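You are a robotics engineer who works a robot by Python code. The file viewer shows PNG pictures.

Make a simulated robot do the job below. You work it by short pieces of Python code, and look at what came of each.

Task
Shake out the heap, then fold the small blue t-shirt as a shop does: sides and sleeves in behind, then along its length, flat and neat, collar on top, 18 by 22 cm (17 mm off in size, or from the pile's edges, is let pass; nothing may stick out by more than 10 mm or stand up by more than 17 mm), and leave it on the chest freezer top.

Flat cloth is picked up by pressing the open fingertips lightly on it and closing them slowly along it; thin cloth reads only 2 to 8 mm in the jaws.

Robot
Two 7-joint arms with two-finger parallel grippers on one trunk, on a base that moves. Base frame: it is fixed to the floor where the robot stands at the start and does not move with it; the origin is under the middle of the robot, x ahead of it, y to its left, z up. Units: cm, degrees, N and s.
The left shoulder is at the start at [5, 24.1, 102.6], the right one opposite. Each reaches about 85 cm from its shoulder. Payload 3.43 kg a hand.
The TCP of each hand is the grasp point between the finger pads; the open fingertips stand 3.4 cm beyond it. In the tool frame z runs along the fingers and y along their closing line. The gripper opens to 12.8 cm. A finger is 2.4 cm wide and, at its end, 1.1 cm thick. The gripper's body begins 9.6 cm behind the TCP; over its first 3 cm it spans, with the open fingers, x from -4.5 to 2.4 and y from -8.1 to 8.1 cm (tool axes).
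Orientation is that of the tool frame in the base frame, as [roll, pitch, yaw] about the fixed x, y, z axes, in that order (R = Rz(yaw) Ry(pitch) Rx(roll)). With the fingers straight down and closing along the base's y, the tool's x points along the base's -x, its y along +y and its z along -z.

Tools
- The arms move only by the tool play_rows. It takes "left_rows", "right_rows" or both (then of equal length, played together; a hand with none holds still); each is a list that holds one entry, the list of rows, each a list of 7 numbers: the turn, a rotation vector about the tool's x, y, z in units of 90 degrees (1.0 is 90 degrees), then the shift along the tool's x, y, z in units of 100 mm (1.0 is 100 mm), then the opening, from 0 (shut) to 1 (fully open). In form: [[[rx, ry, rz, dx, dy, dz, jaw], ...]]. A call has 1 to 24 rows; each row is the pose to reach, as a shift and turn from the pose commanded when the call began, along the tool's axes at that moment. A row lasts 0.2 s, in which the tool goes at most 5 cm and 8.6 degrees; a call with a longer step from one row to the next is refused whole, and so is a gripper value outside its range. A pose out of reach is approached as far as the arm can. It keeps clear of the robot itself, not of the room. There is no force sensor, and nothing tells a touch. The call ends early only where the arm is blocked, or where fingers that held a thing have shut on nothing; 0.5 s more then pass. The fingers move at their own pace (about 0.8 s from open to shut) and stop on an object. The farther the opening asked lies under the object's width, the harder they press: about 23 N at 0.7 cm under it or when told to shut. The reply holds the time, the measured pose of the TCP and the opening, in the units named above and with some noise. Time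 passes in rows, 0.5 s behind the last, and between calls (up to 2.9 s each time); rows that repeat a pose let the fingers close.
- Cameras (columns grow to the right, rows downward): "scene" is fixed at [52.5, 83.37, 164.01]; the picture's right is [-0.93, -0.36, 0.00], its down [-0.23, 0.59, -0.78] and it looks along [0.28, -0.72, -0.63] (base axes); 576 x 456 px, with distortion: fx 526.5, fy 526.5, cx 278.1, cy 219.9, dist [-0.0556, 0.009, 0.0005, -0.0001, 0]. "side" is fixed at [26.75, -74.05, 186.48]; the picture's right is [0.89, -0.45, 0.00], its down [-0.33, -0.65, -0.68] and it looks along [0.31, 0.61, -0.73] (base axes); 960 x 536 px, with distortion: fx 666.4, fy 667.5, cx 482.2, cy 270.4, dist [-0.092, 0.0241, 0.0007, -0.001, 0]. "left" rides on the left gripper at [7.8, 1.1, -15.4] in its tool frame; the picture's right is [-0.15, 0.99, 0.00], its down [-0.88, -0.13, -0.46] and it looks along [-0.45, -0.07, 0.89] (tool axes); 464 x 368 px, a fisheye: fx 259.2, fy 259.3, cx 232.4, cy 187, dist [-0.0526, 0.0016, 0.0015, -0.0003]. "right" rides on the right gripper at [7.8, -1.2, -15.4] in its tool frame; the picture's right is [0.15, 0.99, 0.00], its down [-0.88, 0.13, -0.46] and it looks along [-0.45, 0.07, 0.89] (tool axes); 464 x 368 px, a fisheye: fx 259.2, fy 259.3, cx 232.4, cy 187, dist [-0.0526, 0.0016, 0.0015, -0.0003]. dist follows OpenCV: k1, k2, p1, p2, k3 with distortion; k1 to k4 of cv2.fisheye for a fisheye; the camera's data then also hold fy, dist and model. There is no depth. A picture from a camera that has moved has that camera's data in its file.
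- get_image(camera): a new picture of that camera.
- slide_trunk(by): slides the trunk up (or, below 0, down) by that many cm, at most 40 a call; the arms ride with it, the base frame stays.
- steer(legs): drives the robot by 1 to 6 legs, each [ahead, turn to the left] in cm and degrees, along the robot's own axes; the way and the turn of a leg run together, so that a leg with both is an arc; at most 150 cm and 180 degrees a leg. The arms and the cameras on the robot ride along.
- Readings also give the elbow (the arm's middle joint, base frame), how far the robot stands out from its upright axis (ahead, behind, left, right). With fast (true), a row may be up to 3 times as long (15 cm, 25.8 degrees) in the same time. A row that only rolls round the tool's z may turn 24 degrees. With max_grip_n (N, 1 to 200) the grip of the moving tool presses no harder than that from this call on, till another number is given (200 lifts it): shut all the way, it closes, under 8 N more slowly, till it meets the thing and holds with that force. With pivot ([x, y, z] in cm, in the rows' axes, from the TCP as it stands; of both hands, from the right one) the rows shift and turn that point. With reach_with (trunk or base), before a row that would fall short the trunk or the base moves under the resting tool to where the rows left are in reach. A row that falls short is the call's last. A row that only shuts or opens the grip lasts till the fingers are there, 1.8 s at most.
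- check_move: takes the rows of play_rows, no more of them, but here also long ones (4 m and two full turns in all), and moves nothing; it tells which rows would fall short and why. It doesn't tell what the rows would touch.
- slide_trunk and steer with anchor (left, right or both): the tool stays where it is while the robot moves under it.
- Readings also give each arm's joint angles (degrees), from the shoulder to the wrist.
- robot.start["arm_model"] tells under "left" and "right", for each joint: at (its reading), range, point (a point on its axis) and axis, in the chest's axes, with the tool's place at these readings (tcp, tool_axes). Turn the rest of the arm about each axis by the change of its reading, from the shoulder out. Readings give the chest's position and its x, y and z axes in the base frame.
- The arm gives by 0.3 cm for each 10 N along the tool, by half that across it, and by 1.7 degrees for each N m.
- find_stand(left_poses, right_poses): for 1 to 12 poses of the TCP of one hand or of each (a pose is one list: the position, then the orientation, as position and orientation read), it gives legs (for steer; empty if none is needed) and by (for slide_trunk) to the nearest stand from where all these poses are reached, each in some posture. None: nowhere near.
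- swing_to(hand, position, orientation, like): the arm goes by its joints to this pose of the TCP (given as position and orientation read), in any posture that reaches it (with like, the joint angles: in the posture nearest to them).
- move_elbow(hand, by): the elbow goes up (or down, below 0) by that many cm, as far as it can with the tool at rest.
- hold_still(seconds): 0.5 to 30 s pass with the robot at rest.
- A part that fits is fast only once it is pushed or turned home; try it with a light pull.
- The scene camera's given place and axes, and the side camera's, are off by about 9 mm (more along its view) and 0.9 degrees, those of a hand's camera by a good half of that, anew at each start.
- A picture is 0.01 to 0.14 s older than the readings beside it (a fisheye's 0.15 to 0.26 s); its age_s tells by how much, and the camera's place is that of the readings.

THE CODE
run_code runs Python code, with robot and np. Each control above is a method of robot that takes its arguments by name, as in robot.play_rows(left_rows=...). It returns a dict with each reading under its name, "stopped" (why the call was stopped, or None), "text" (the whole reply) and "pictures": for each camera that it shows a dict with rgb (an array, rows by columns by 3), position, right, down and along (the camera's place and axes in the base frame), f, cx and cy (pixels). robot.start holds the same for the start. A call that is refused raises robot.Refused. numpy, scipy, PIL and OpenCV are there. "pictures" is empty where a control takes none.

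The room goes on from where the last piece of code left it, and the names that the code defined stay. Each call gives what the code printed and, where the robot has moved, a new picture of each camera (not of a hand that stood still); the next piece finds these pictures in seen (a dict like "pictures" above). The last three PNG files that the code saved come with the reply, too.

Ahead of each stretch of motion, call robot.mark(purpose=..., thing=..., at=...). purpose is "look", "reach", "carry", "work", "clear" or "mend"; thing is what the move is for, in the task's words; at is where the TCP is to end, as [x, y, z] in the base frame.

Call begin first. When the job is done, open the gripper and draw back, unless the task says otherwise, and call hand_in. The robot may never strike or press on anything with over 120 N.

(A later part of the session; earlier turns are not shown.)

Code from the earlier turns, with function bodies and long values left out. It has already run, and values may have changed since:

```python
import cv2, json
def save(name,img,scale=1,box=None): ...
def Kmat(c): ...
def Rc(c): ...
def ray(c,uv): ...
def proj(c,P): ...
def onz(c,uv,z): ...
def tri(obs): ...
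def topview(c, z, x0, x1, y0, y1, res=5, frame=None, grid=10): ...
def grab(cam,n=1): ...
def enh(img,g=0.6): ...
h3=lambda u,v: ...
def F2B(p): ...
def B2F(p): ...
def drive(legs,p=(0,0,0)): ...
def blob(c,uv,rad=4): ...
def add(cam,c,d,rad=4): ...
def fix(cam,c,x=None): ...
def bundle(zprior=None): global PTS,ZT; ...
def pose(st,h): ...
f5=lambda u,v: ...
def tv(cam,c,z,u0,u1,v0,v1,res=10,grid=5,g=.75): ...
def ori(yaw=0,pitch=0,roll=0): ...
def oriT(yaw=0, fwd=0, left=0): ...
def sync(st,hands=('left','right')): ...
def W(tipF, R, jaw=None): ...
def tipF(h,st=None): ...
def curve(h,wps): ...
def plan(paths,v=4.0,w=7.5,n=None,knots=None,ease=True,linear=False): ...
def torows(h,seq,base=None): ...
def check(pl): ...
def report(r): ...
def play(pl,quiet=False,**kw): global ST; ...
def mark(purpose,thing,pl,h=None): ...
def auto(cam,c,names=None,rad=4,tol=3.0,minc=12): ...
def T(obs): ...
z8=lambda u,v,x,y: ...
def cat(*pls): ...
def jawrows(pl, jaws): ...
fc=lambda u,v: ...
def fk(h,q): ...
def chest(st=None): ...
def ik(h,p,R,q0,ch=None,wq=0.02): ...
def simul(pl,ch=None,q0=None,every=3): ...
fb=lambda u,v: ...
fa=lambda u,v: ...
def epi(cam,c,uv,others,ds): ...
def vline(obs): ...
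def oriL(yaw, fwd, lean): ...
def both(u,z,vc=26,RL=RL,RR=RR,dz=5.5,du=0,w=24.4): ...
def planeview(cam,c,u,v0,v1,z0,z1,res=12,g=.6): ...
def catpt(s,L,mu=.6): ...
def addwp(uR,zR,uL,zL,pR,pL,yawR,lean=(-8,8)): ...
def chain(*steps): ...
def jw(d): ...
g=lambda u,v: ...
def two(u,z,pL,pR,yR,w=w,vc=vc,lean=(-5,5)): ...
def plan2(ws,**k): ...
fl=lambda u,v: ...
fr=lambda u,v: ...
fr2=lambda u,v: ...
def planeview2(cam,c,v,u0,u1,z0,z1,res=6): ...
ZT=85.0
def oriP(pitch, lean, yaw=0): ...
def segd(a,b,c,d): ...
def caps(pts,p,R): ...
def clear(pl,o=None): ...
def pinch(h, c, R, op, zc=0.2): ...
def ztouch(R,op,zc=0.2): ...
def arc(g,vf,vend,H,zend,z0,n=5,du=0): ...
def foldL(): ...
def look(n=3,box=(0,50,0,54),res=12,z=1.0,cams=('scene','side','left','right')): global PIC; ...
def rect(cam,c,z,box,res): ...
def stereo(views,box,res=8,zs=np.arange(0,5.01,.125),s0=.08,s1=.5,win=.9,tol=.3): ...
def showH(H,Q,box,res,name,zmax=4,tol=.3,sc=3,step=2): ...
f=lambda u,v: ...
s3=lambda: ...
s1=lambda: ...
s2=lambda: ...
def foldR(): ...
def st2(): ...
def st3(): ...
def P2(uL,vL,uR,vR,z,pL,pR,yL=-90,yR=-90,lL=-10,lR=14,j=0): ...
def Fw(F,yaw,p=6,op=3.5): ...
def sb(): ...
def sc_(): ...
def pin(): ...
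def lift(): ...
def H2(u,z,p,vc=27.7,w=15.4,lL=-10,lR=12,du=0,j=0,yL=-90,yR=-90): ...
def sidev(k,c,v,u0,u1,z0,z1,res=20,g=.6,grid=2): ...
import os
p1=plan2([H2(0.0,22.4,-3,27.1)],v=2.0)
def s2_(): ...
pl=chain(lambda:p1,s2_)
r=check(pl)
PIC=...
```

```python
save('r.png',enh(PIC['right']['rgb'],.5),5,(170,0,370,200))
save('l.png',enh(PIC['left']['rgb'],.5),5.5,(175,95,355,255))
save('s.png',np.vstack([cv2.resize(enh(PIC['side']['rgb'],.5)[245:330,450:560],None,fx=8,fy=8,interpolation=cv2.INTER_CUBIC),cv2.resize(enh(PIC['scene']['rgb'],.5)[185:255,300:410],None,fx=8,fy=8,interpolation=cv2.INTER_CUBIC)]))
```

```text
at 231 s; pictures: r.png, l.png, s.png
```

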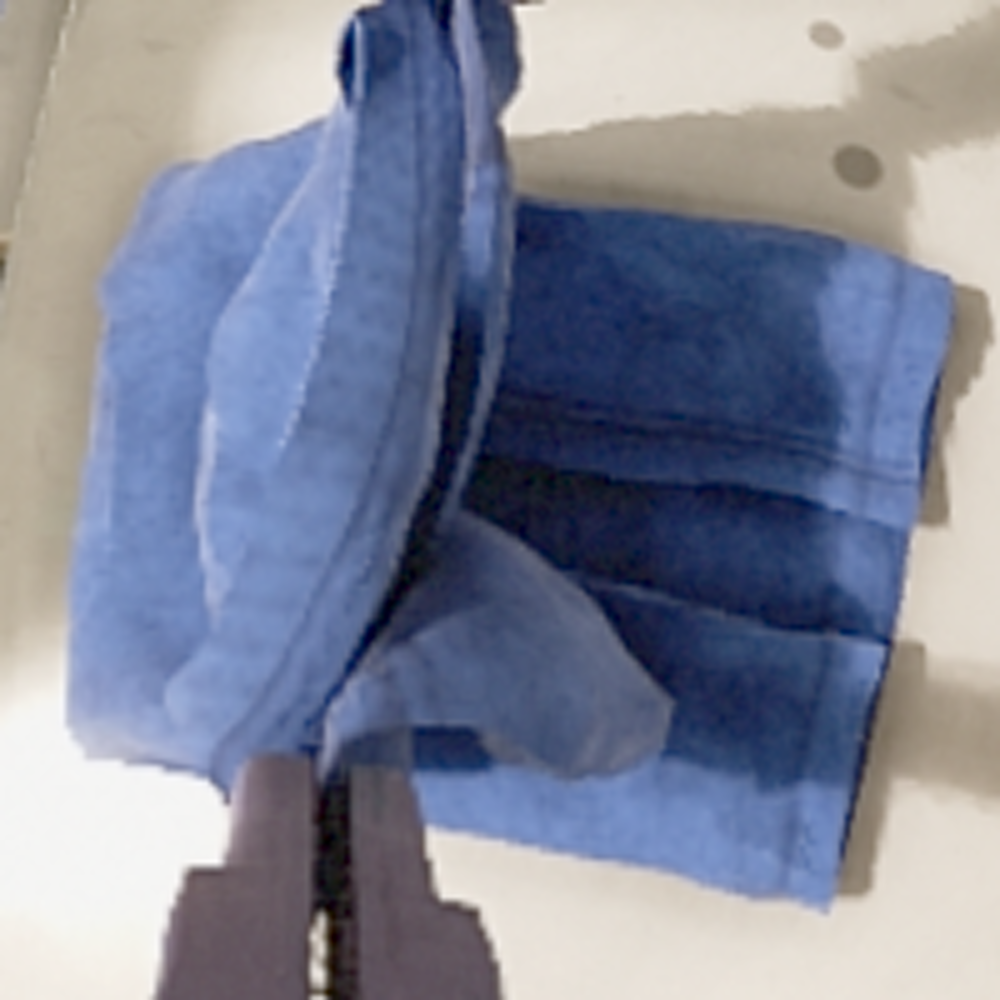

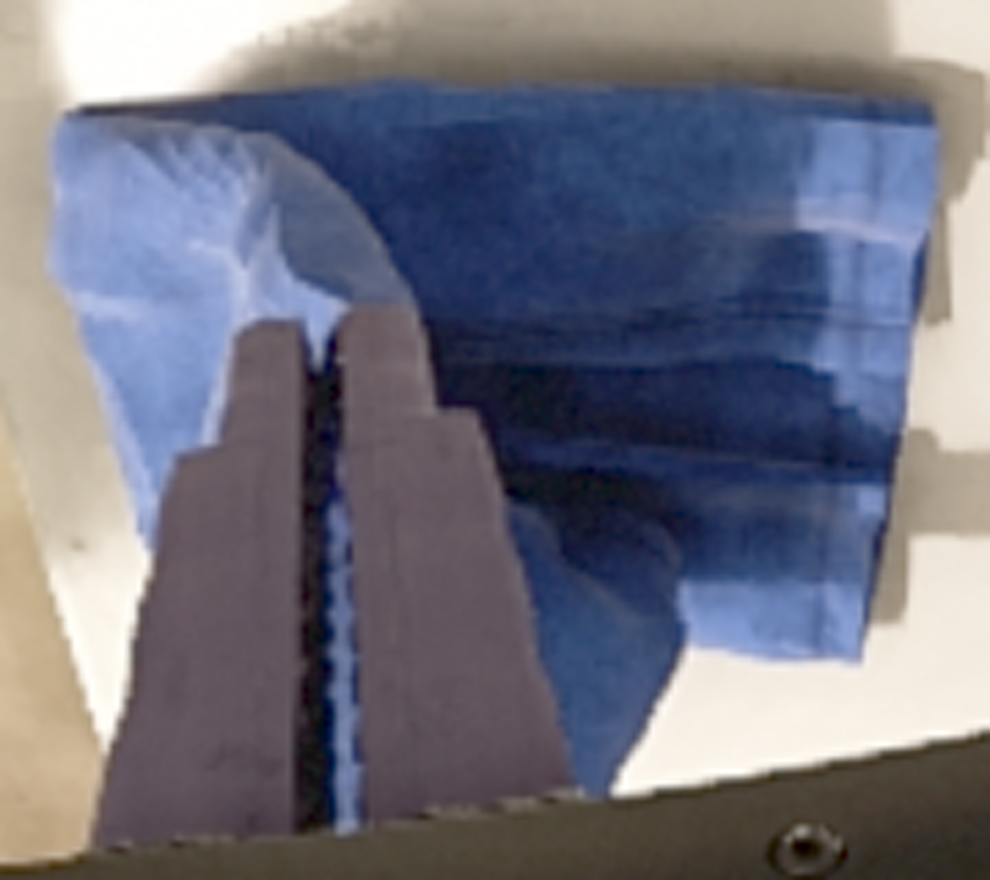

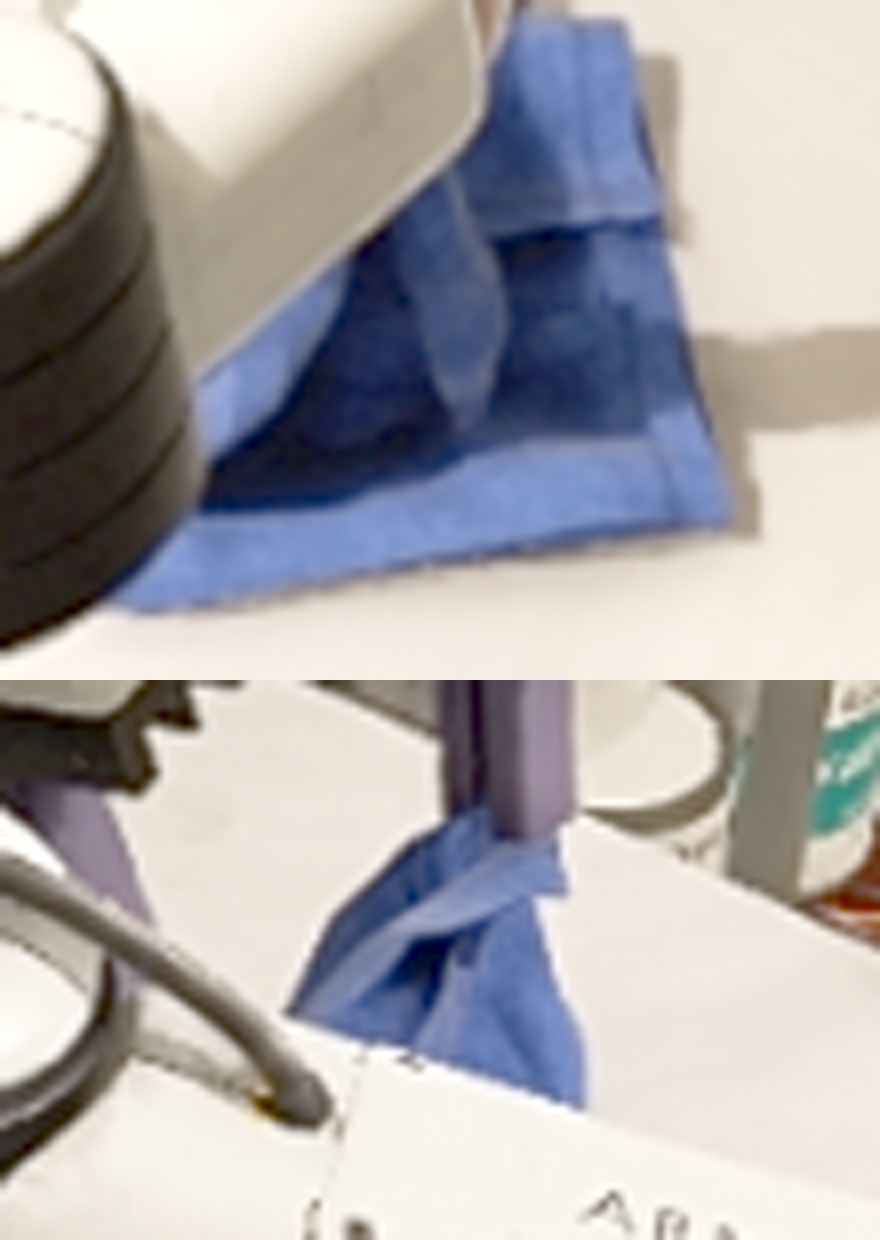

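```python
R_=lambda x,y:('right',PIC['right'],(170+x/5-.4,y/5-.4)); S_=lambda x,y:('side',PIC['side'],(450+x/8-.44,245+y/8-.44)); L_=lambda x,y:('left',PIC['left'],(175+x/5.5-.4,95+y/5.5-.4))
print('bulge',T([R_(670,710),S_(503,310)]),T([R_(670,710),L_(687,630)]))
for r_ in [(590,775),(640,765),(560,770),(490,740)]: print(r_,T([R_(*r_),S_(468,430)]))
print(T([R_(460,512),L_(510,500)]),T([R_(600,600),L_(670,540)]))
def onzF(o,z):
    k,c,uv=o; return np.round(B2F(onz(fix(k,c),uv,ZT+z))-[0,0,ZT],1)
for nm,o in [('side tip',S_(468,430)),('side bulge',S_(503,310)),('side low',S_(340,450)),('r bulge',R_(670,710)),('r tip',R_(590,775)),('r inner',R_(460,512)),('l low',L_(660,520)),('l 2',L_(510,500))]:
    print(nm,[onzF(o,z).tolist() for z in (2,4,6,8)])
```

```text
bulge (array([20.45, 21.91,  4.8 ]), [0.04, 0.04]) (array([20.35, 21.93,  5.  ]), [0.05, 0.05])
(590, 775) (array([19.11, 19.92,  2.87]), [0.24, 0.24])
(640, 765) (array([19.72, 20.44,  2.15]), [0.27, 0.27])
(560, 770) (array([18.74, 19.83,  3.09]), [0.58, 0.58])
(490, 740) (array([17.88, 19.94,  3.41]), [1.46, 1.46])
(array([15.55, 25.35,  4.63]), [0.44, 0.44]) (array([19.11, 23.99,  4.1 ]), [0.66, 0.66])
side tip [[[19.5, 20.6, 2.0]], [[19.2, 18.9, 4.0]], [[18.8, 17.2, 6.0]], [[18.5, 15.5, 8.0]]]
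side bulge [[[21.0, 24.4, 2.0]], [[20.6, 22.6, 4.0]], [[20.3, 20.8, 6.0]], [[19.9, 19.1, 8.0]]]
side low [[[16.3, 20.4, 2.0]], [[16.0, 18.7, 4.0]], [[15.7, 17.0, 6.0]], [[15.5, 15.3, 8.0]]]
r bulge [[[20.5, 21.8, 2.0]], [[20.4, 21.9, 4.0]], [[20.4, 22.0, 6.0]], [[20.4, 22.0, 8.0]]]
r tip [[[18.8, 19.9, 2.0]], [[18.9, 20.1, 4.0]], [[19.0, 20.3, 6.0]], [[19.1, 20.5, 8.0]]]
r inner [[[14.7, 25.6, 2.0]], [[15.0, 25.4, 4.0]], [[15.3, 25.3, 6.0]], [[15.7, 25.1, 8.0]]]
l low [[[19.4, 23.0, 2.0]], [[19.5, 24.5, 4.0]], [[19.7, 26.1, 6.0]], [[19.8, 27.7, 8.0]]]
l 2 [[[15.4, 23.4, 2.0]], [[15.9, 24.9, 4.0]], [[16.3, 26.4, 6.0]], [[16.7, 28.0, 8.0]]]
at 231 s; pictures: none, as the robot has not moved
```

```python
def HH(L,R,p,lL=-10,lR=12,yL=-90,yR=-90,j=0,pR=None):
    return W(L,oriL(yL,p,lL),j),W(R,oriL(yR,p if pR is None else pR,lR),j)
pl=plan2([HH([12,35.4,17.2],[12.5,21.3,17.6],-12,-11,14,-90,-78),HH([8.3,36.2,17.0],[8.6,23.6,17.8],-8,-12,17,-90,-62),HH([8.2,36.2,14.0],[8.3,23.8,14.4],-8,-12,17,-90,-60)],v=1.8)
o=clear(pl); r=check(pl)
def views():
    global PIC
    PIC={k:grab(k,4) for k in ('scene','side','left','right')}
    save('r.png',np.hstack([enh(PIC['right']['rgb'],.5)[0:230,150:400],enh(PIC['left']['rgb'],.5)[40:270,150:400]]),2.8)
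    save('s.png',np.hstack([cv2.resize(enh(PIC['side']['rgb'],.5)[215:335,420:580],None,fx=4.5,fy=4.5,interpolation=cv2.INTER_CUBIC),cv2.resize(enh(PIC['scene']['rgb'],.5)[195:330,270:420],None,fx=4,fy=4,interpolation=cv2.INTER_CUBIC)]))
    save('t.png',np.vstack([np.hstack([tv(k,PIC[k],ZT+2,0,32,14,42,16,grid=2,g=.55) for k in kk]) for kk in (('scene','side'),('left','right'))]))
if 'every row' in r['text']:
    mark('mend','t-shirt: right sleeve swung out',pl,'right'); play(pl); views()
```

```text
arms gap (np.float64(5.8), 1, 'wrist', 'cam') post gap (np.float64(11.0), 0, 'fore') max ik err {'left': np.float64(0.0), 'right': np.float64(0.0)} end q {'left': [105.0, 42.0, -99.0, 112.0, 113.0, -79.0, -23.0], 'right': [104.0, 31.0, -99.0, 108.0, -67.0, 71.0, -45.0]}
9 rows: every row is in reach
left tip [ 8.24 36.22 13.93] cmd [ 8.2 36.2 14. ] jaw 0.36 q [104.9, 42.0, -99.5, 111.4, 112.9, -78.6, -23.6] elbow [ -1.3  68.8 126.5]
right tip [ 8.3  23.87 14.4 ] cmd [ 8.3 23.8 14.4] jaw 0.32 q [104.6, 30.7, -98.9, 108.0, -66.3, 70.1, -44.8] elbow [  3.08 -12.8  127.2 ]
t 232.9 stopped None chest [-29.3   24.99 120.57]
at 233 s; pictures: scene, right, left, side, r.png, s.png, t.png
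```

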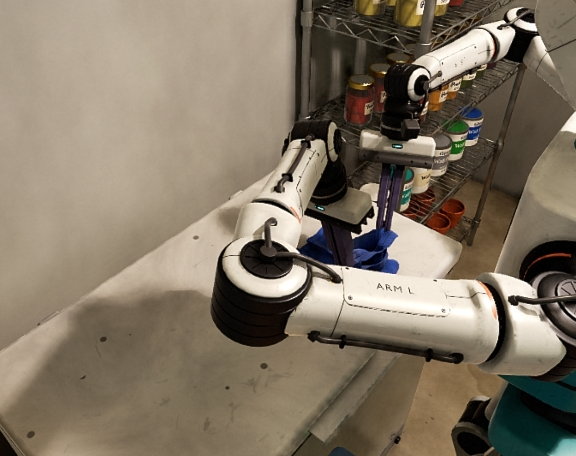

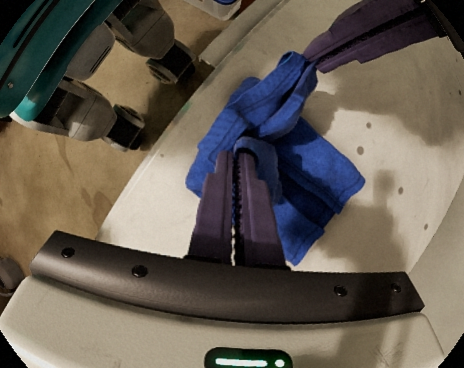

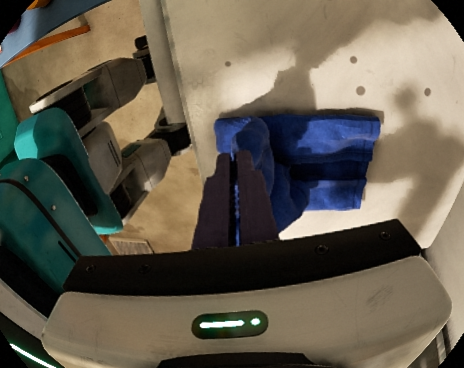

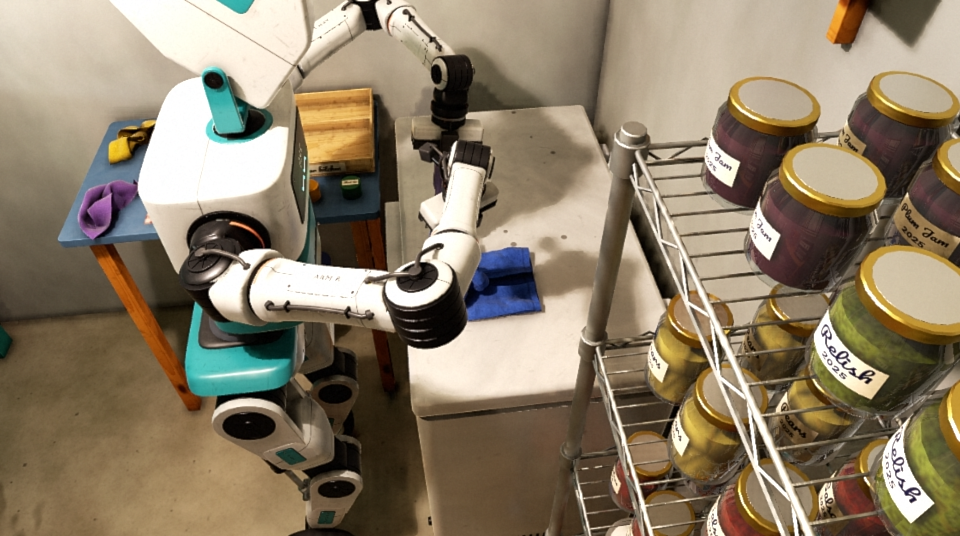

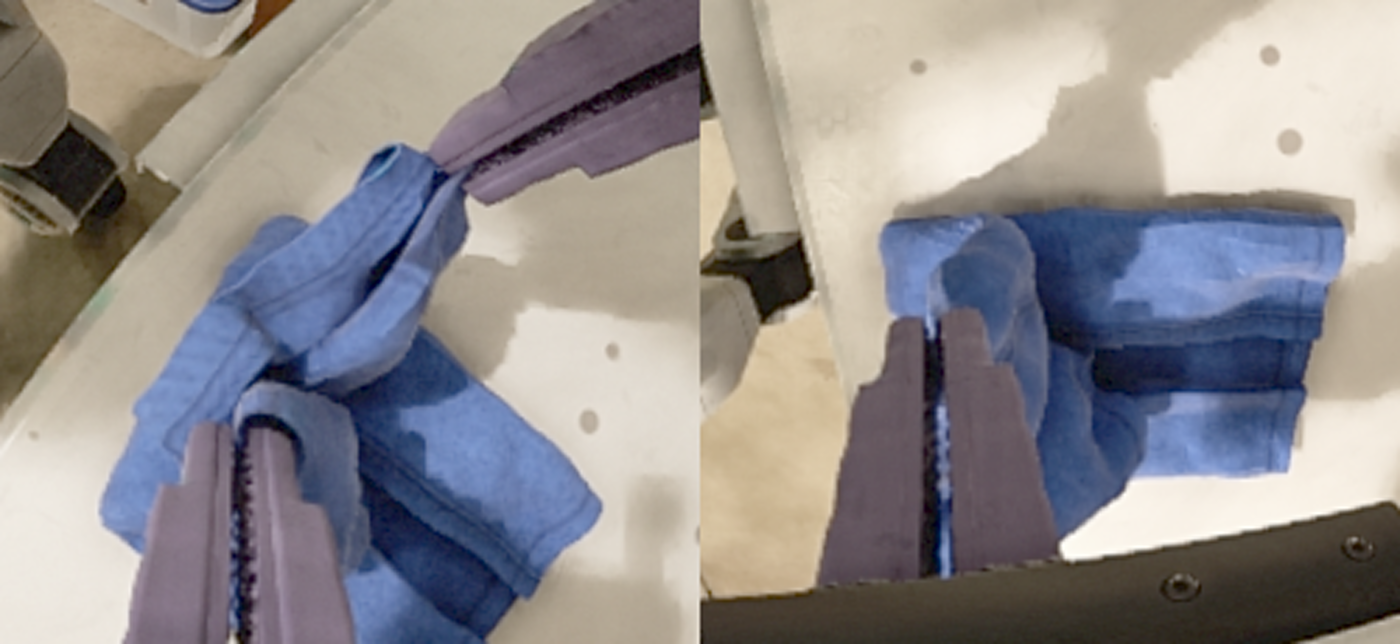

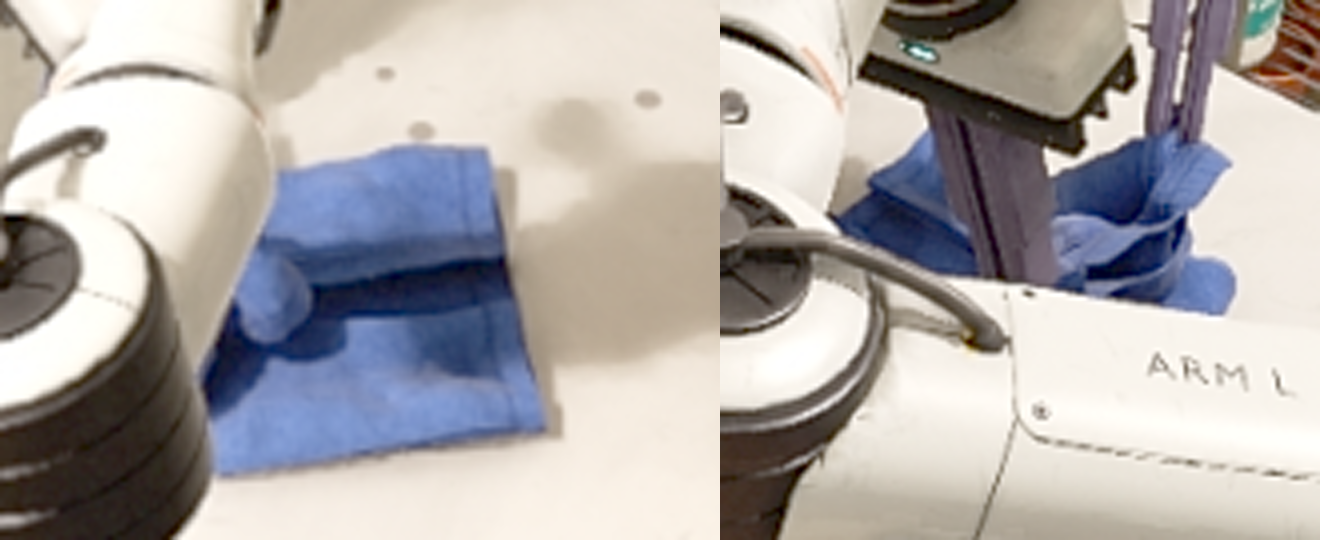

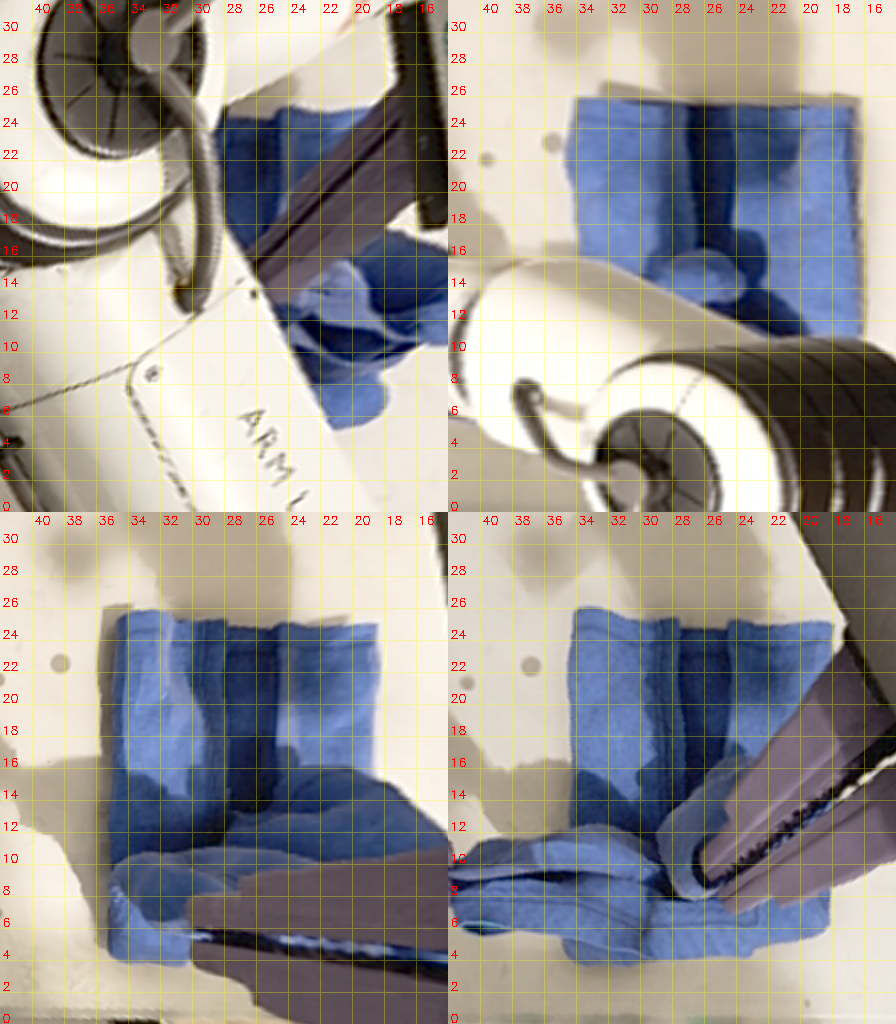

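```python
save('r.png',enh(PIC['right']['rgb'],.5),6,(175,40,345,220))
save('l.png',enh(PIC['left']['rgb'],.5),7,(205,105,345,250))
save('s.png',enh(PIC['side']['rgb'],.5),12,(450,250,530,325))
S_=lambda x,y:('side',PIC['side'],(420+x/4.5-.4,215+y/4.5-.4)); R_=lambda x,y:('right',PIC['right'],(150+x/2.8-.3,y/2.8-.3)); L_=lambda x,y:('left',PIC['left'],(150+(x-700)/2.8-.3,40+y/2.8-.3))
for nm,o in [('side tip',S_(268,343)),('side bulge',S_(312,298)),('r bulge',R_(368,520)),('r 2',R_(350,400)),('l bulge',L_(1143,440)),('l 2',L_(1125,400)),('l3',L_(1085,350))]:
    print(nm,[onzF(o,z).tolist() for z in (2,4,6,8)])
```

```text
side tip [[[14.1, 23.3, 2.0]], [[13.9, 21.6, 4.0]], [[13.7, 19.8, 6.0]], [[13.5, 18.1, 8.0]]]
side bulge [[[16.4, 25.7, 2.0]], [[16.2, 23.9, 4.0]], [[15.9, 22.1, 6.0]], [[15.6, 20.3, 8.0]]]
r bulge [[[15.8, 25.6, 2.0]], [[15.2, 25.5, 4.0]], [[14.6, 25.4, 6.0]], [[14.0, 25.3, 8.0]]]
r 2 [[[11.8, 29.4, 2.0]], [[11.4, 29.1, 4.0]], [[11.1, 28.7, 6.0]], [[10.7, 28.4, 8.0]]]
l bulge [[[16.0, 21.5, 2.0]], [[15.7, 23.3, 4.0]], [[15.4, 25.1, 6.0]], [[15.1, 27.0, 8.0]]]
l 2 [[[14.9, 24.4, 2.0]], [[14.7, 26.0, 4.0]], [[14.5, 27.6, 6.0]], [[14.3, 29.2, 8.0]]]
l3 [[[12.9, 27.6, 2.0]], [[12.8, 29.0, 4.0]], [[12.7, 30.4, 6.0]], [[12.7, 31.8, 8.0]]]
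at 233 s; pictures: r.png, l.png, s.png
```

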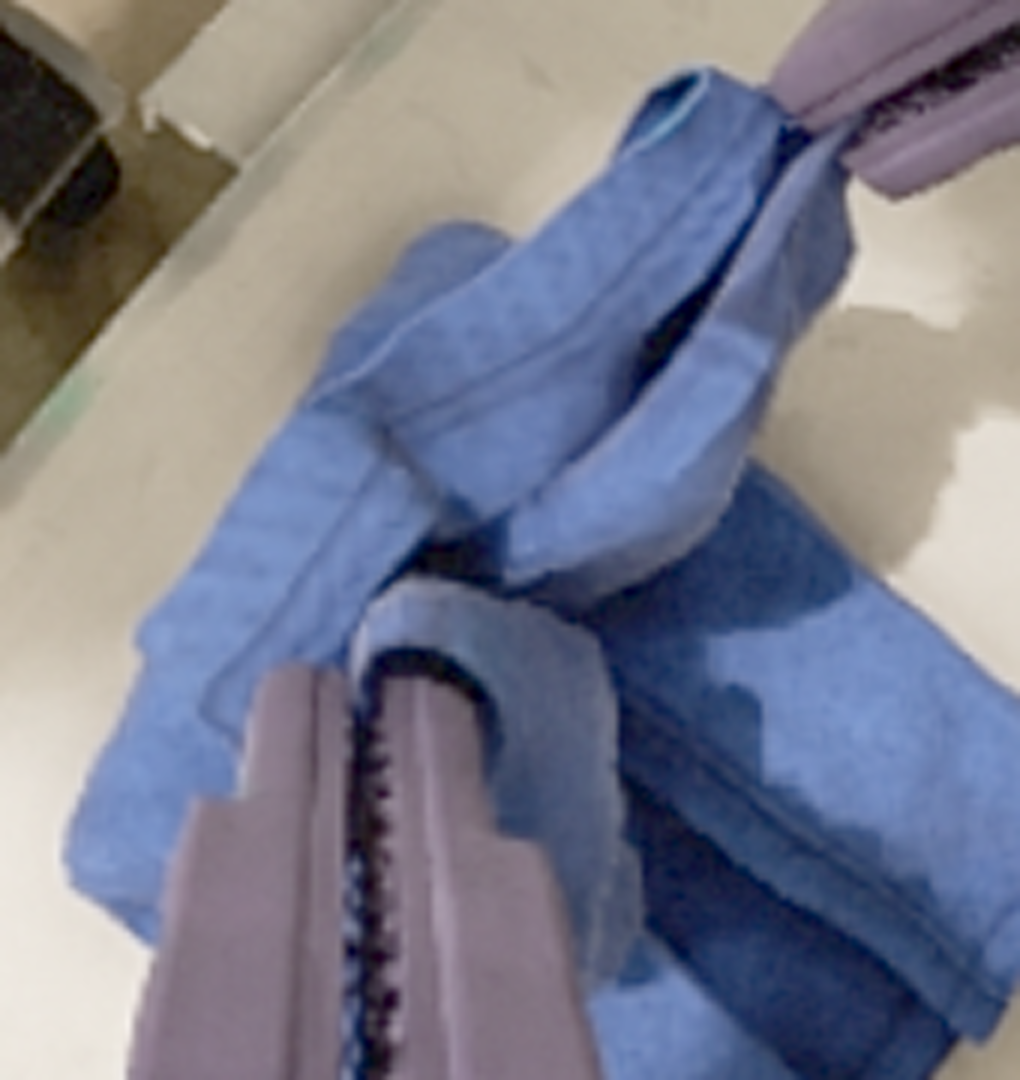

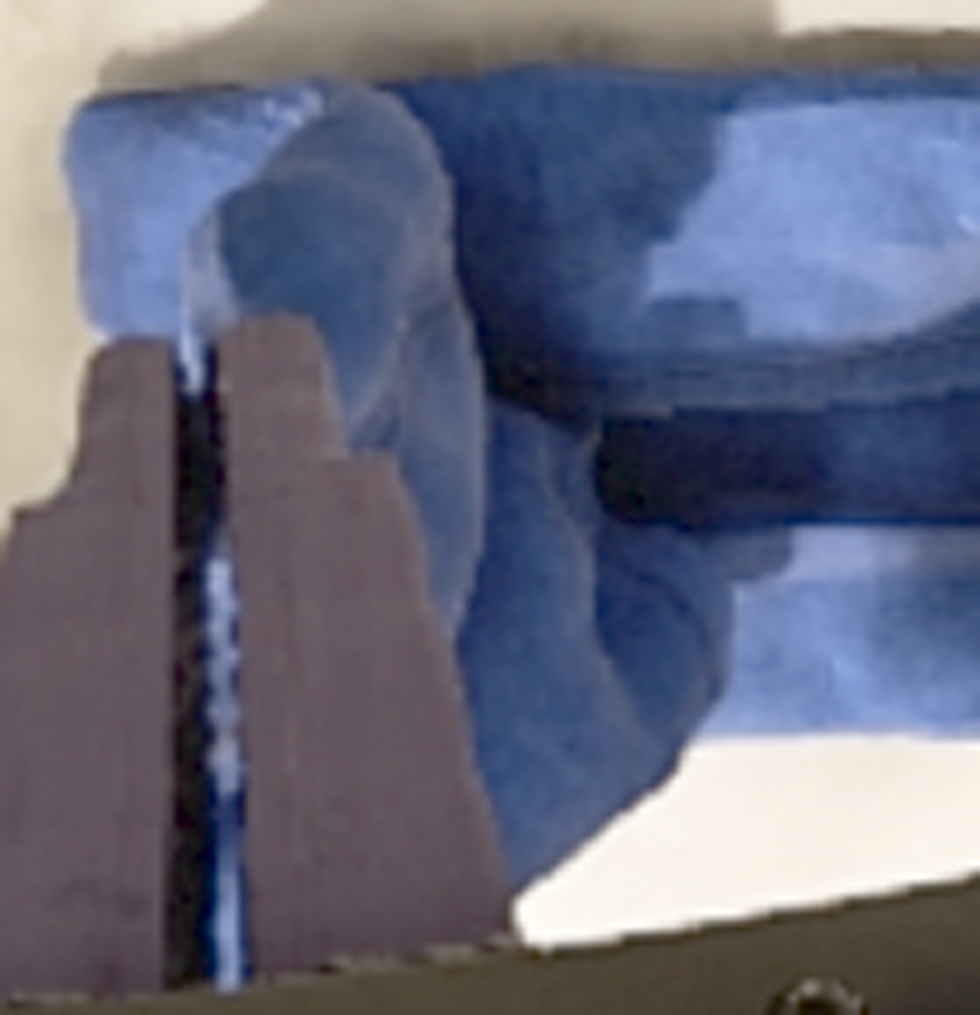

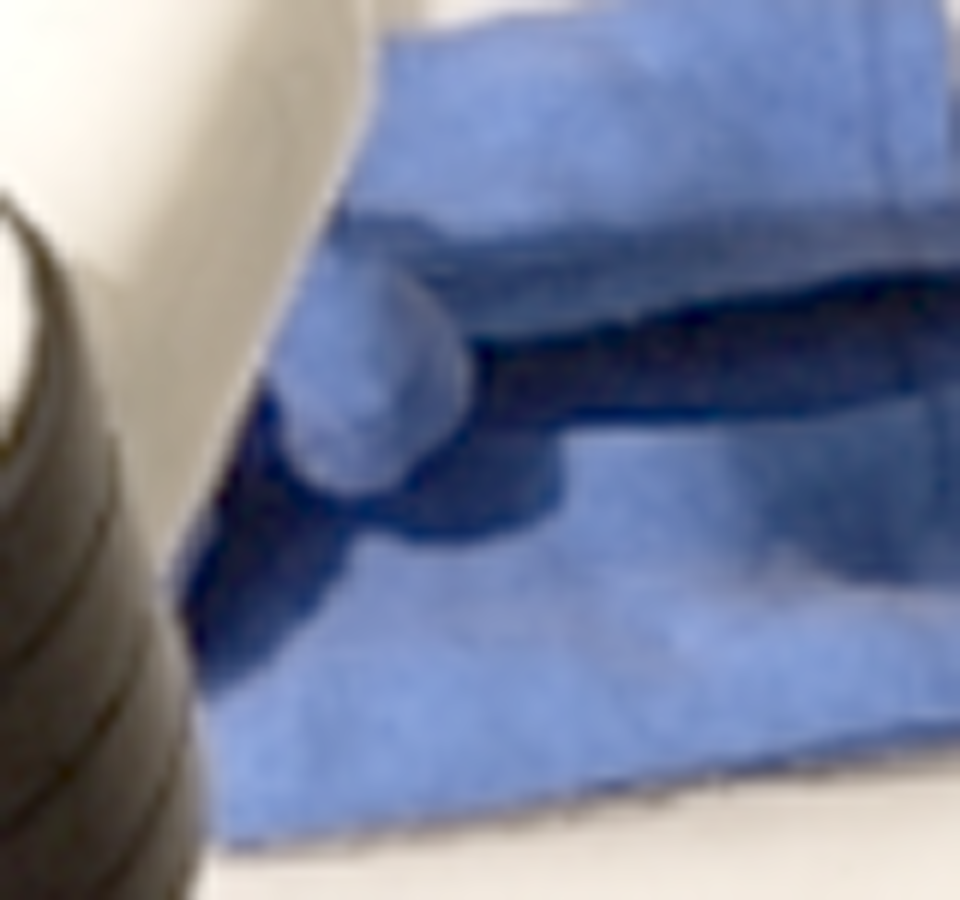

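```python
pl=plan2([HH([11.5,35.0,14.9],[11.5,20.6,15.0],-12,-11,14,-90,-78),
          HH([15.5,34.3,13.6],[15.2,18.9,13.6],-17,-11,13,-90,-90),
          HH([19.3,34.3,10.4],[18.9,18.9,10.4],-22,-11,13,-90,-90),
          HH([21.5,34.3,6.2],[21.1,18.9,6.2],-27,-11,13,-90,-90)],v=1.8)
o=clear(pl); r=check(pl)
def views(z=2):
    global PIC
    PIC={k:grab(k,4) for k in ('scene','side','left','right')}
    save('r.png',np.hstack([enh(PIC['right']['rgb'],.5)[0:240,80:340],enh(PIC['left']['rgb'],.5)[40:280,80:340]]),2.8)
    save('s.png',np.hstack([cv2.resize(enh(PIC['side']['rgb'],.5)[215:335,420:580],None,fx=4.5,fy=4.5,interpolation=cv2.INTER_CUBIC),cv2.resize(enh(PIC['scene']['rgb'],.5)[195:330,260:410],None,fx=4,fy=4,interpolation=cv2.INTER_CUBIC)]))
    save('t.png',np.vstack([np.hstack([tv(k,PIC[k],ZT+z,0,32,14,42,16,grid=2,g=.55) for k in kk]) for kk in (('scene','side'),('left','right'))]))
if 'every row' in r['text']:
    mark('work','t-shirt: fold along its length',pl,'left'); play(pl); views()
```

```text
arms gap (np.float64(6.2), 3, 'wrist', 'cam') post gap (np.float64(10.4), 6, 'fore') max ik err {'left': np.float64(0.0), 'right': np.float64(0.0)} end q {'left': [88.0, 7.0, -101.0, 36.0, 121.0, -100.0, -59.0], 'right': [89.0, 9.0, -105.0, 41.0, -54.0, 95.0, -55.0]}
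12 rows: every row is in reach
left tip [21.54 34.27  6.16] cmd [21.5 34.3  6.2] jaw 0.36 q [88.2, 7.1, -102.2, 36.2, 121.3, -99.5, -59.4] elbow [  6.31  51.54 119.1 ]
right tip [21.09 18.96  6.17] cmd [21.1 18.9  6.2] jaw 0.32 q [89.5, 8.7, -105.2, 41.5, -53.5, 95.1, -55.3] elbow [  7.04  -1.36 119.7 ]
t 236.0 stopped None chest [-29.32  24.98 120.49]
at 237 s; pictures: scene, right, left, side, r.png, s.png, t.png
```

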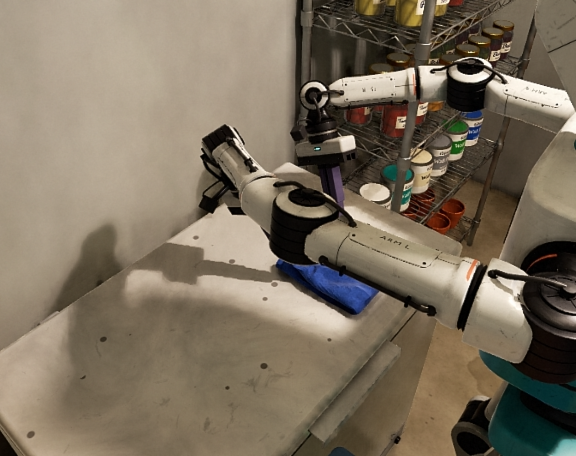

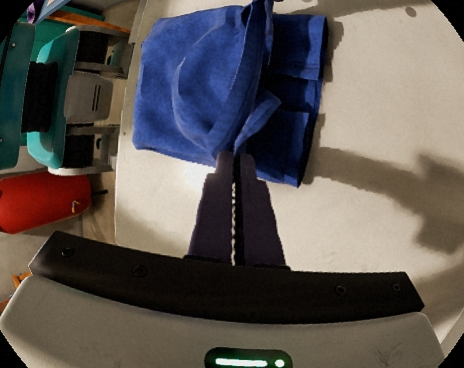

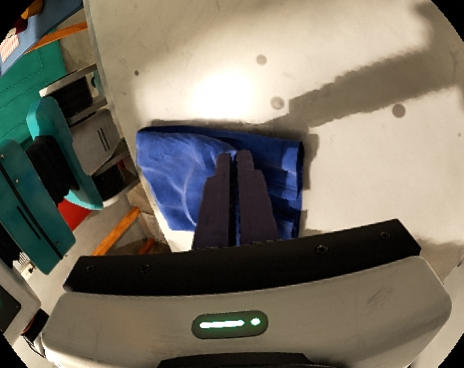

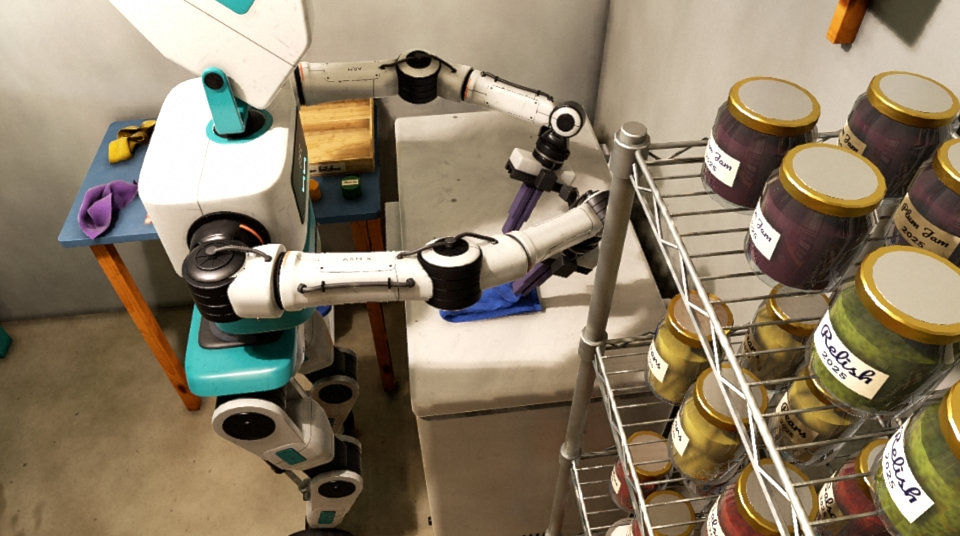

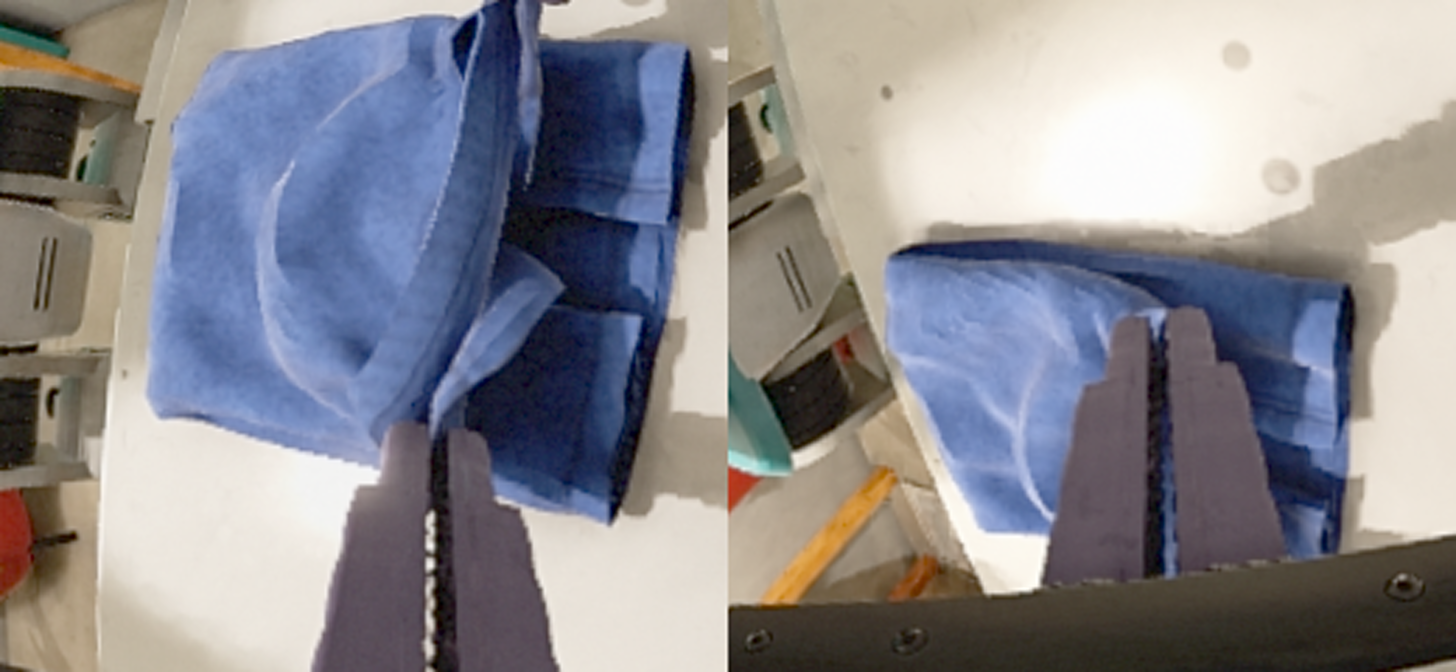

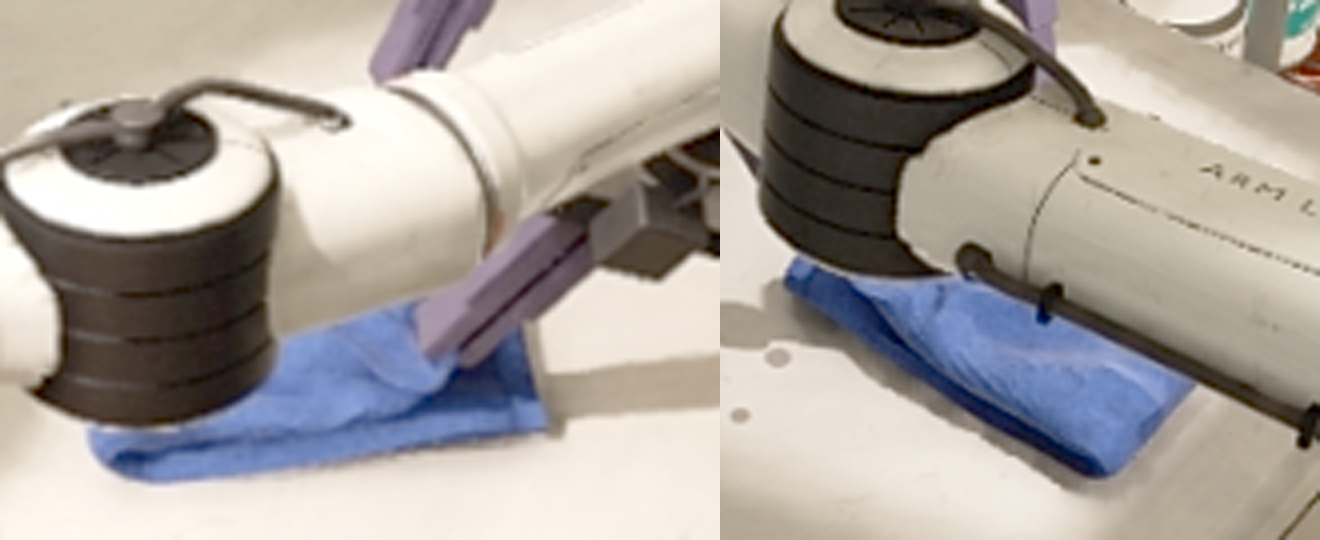

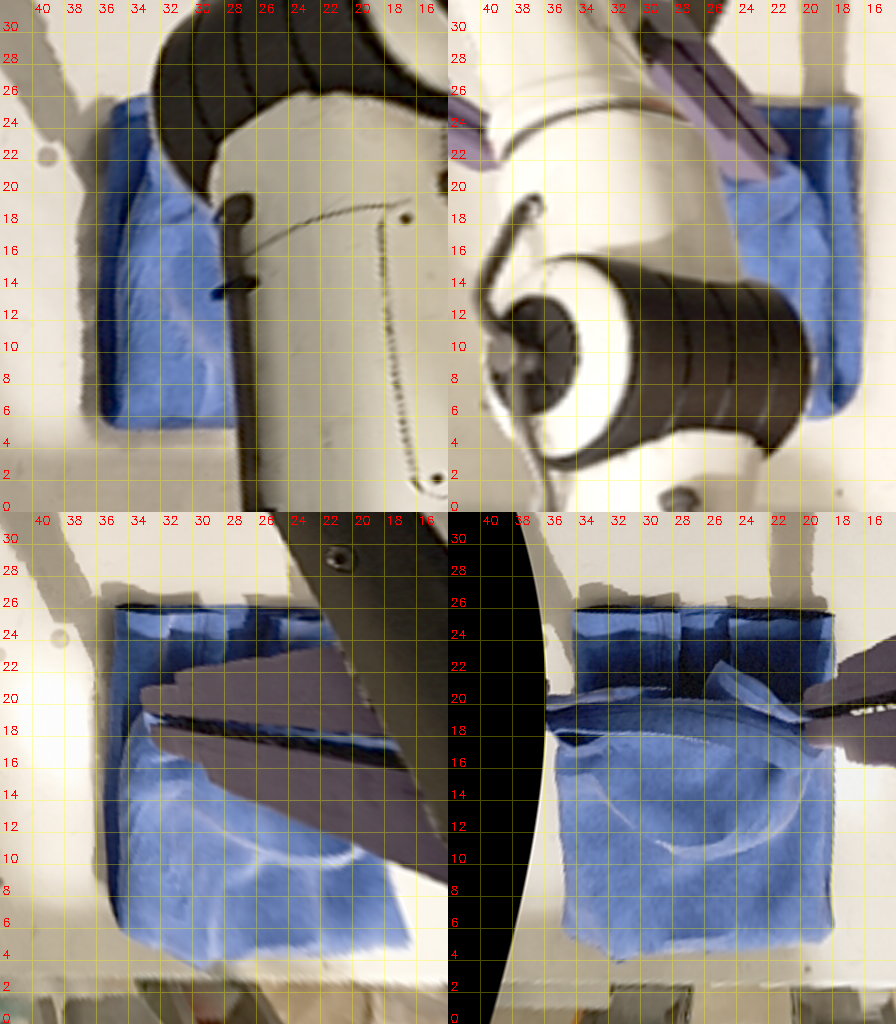

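```python
print(tipF('left'),tipF('right'))
PIC={k:grab(k,6) for k in ('scene','side','left','right')}
box=(2,29,15,39)
H,Q=stereo([(k,PIC[k]) for k in ('left','right','side','scene')],box,10,zs=np.arange(0,7.01,.125),win=.7)
showH(H,Q,box,10,'h.png',zmax=7,sc=4,step=1.5)
save('r.png',enh(PIC['right']['rgb'],.5),5,(125,0,340,200))
save('p.png',np.vstack([sidev('side',PIC['side'],18.2,2,28,-2,9,40,grid=1),sidev('scene',PIC['scene'],35.3,2,28,-2,9,40,grid=1)]))
```

```text
[21.5 34.3  6.2] [21.1 18.9  6.2]
at 237 s; pictures: h.png, r.png, p.png
```

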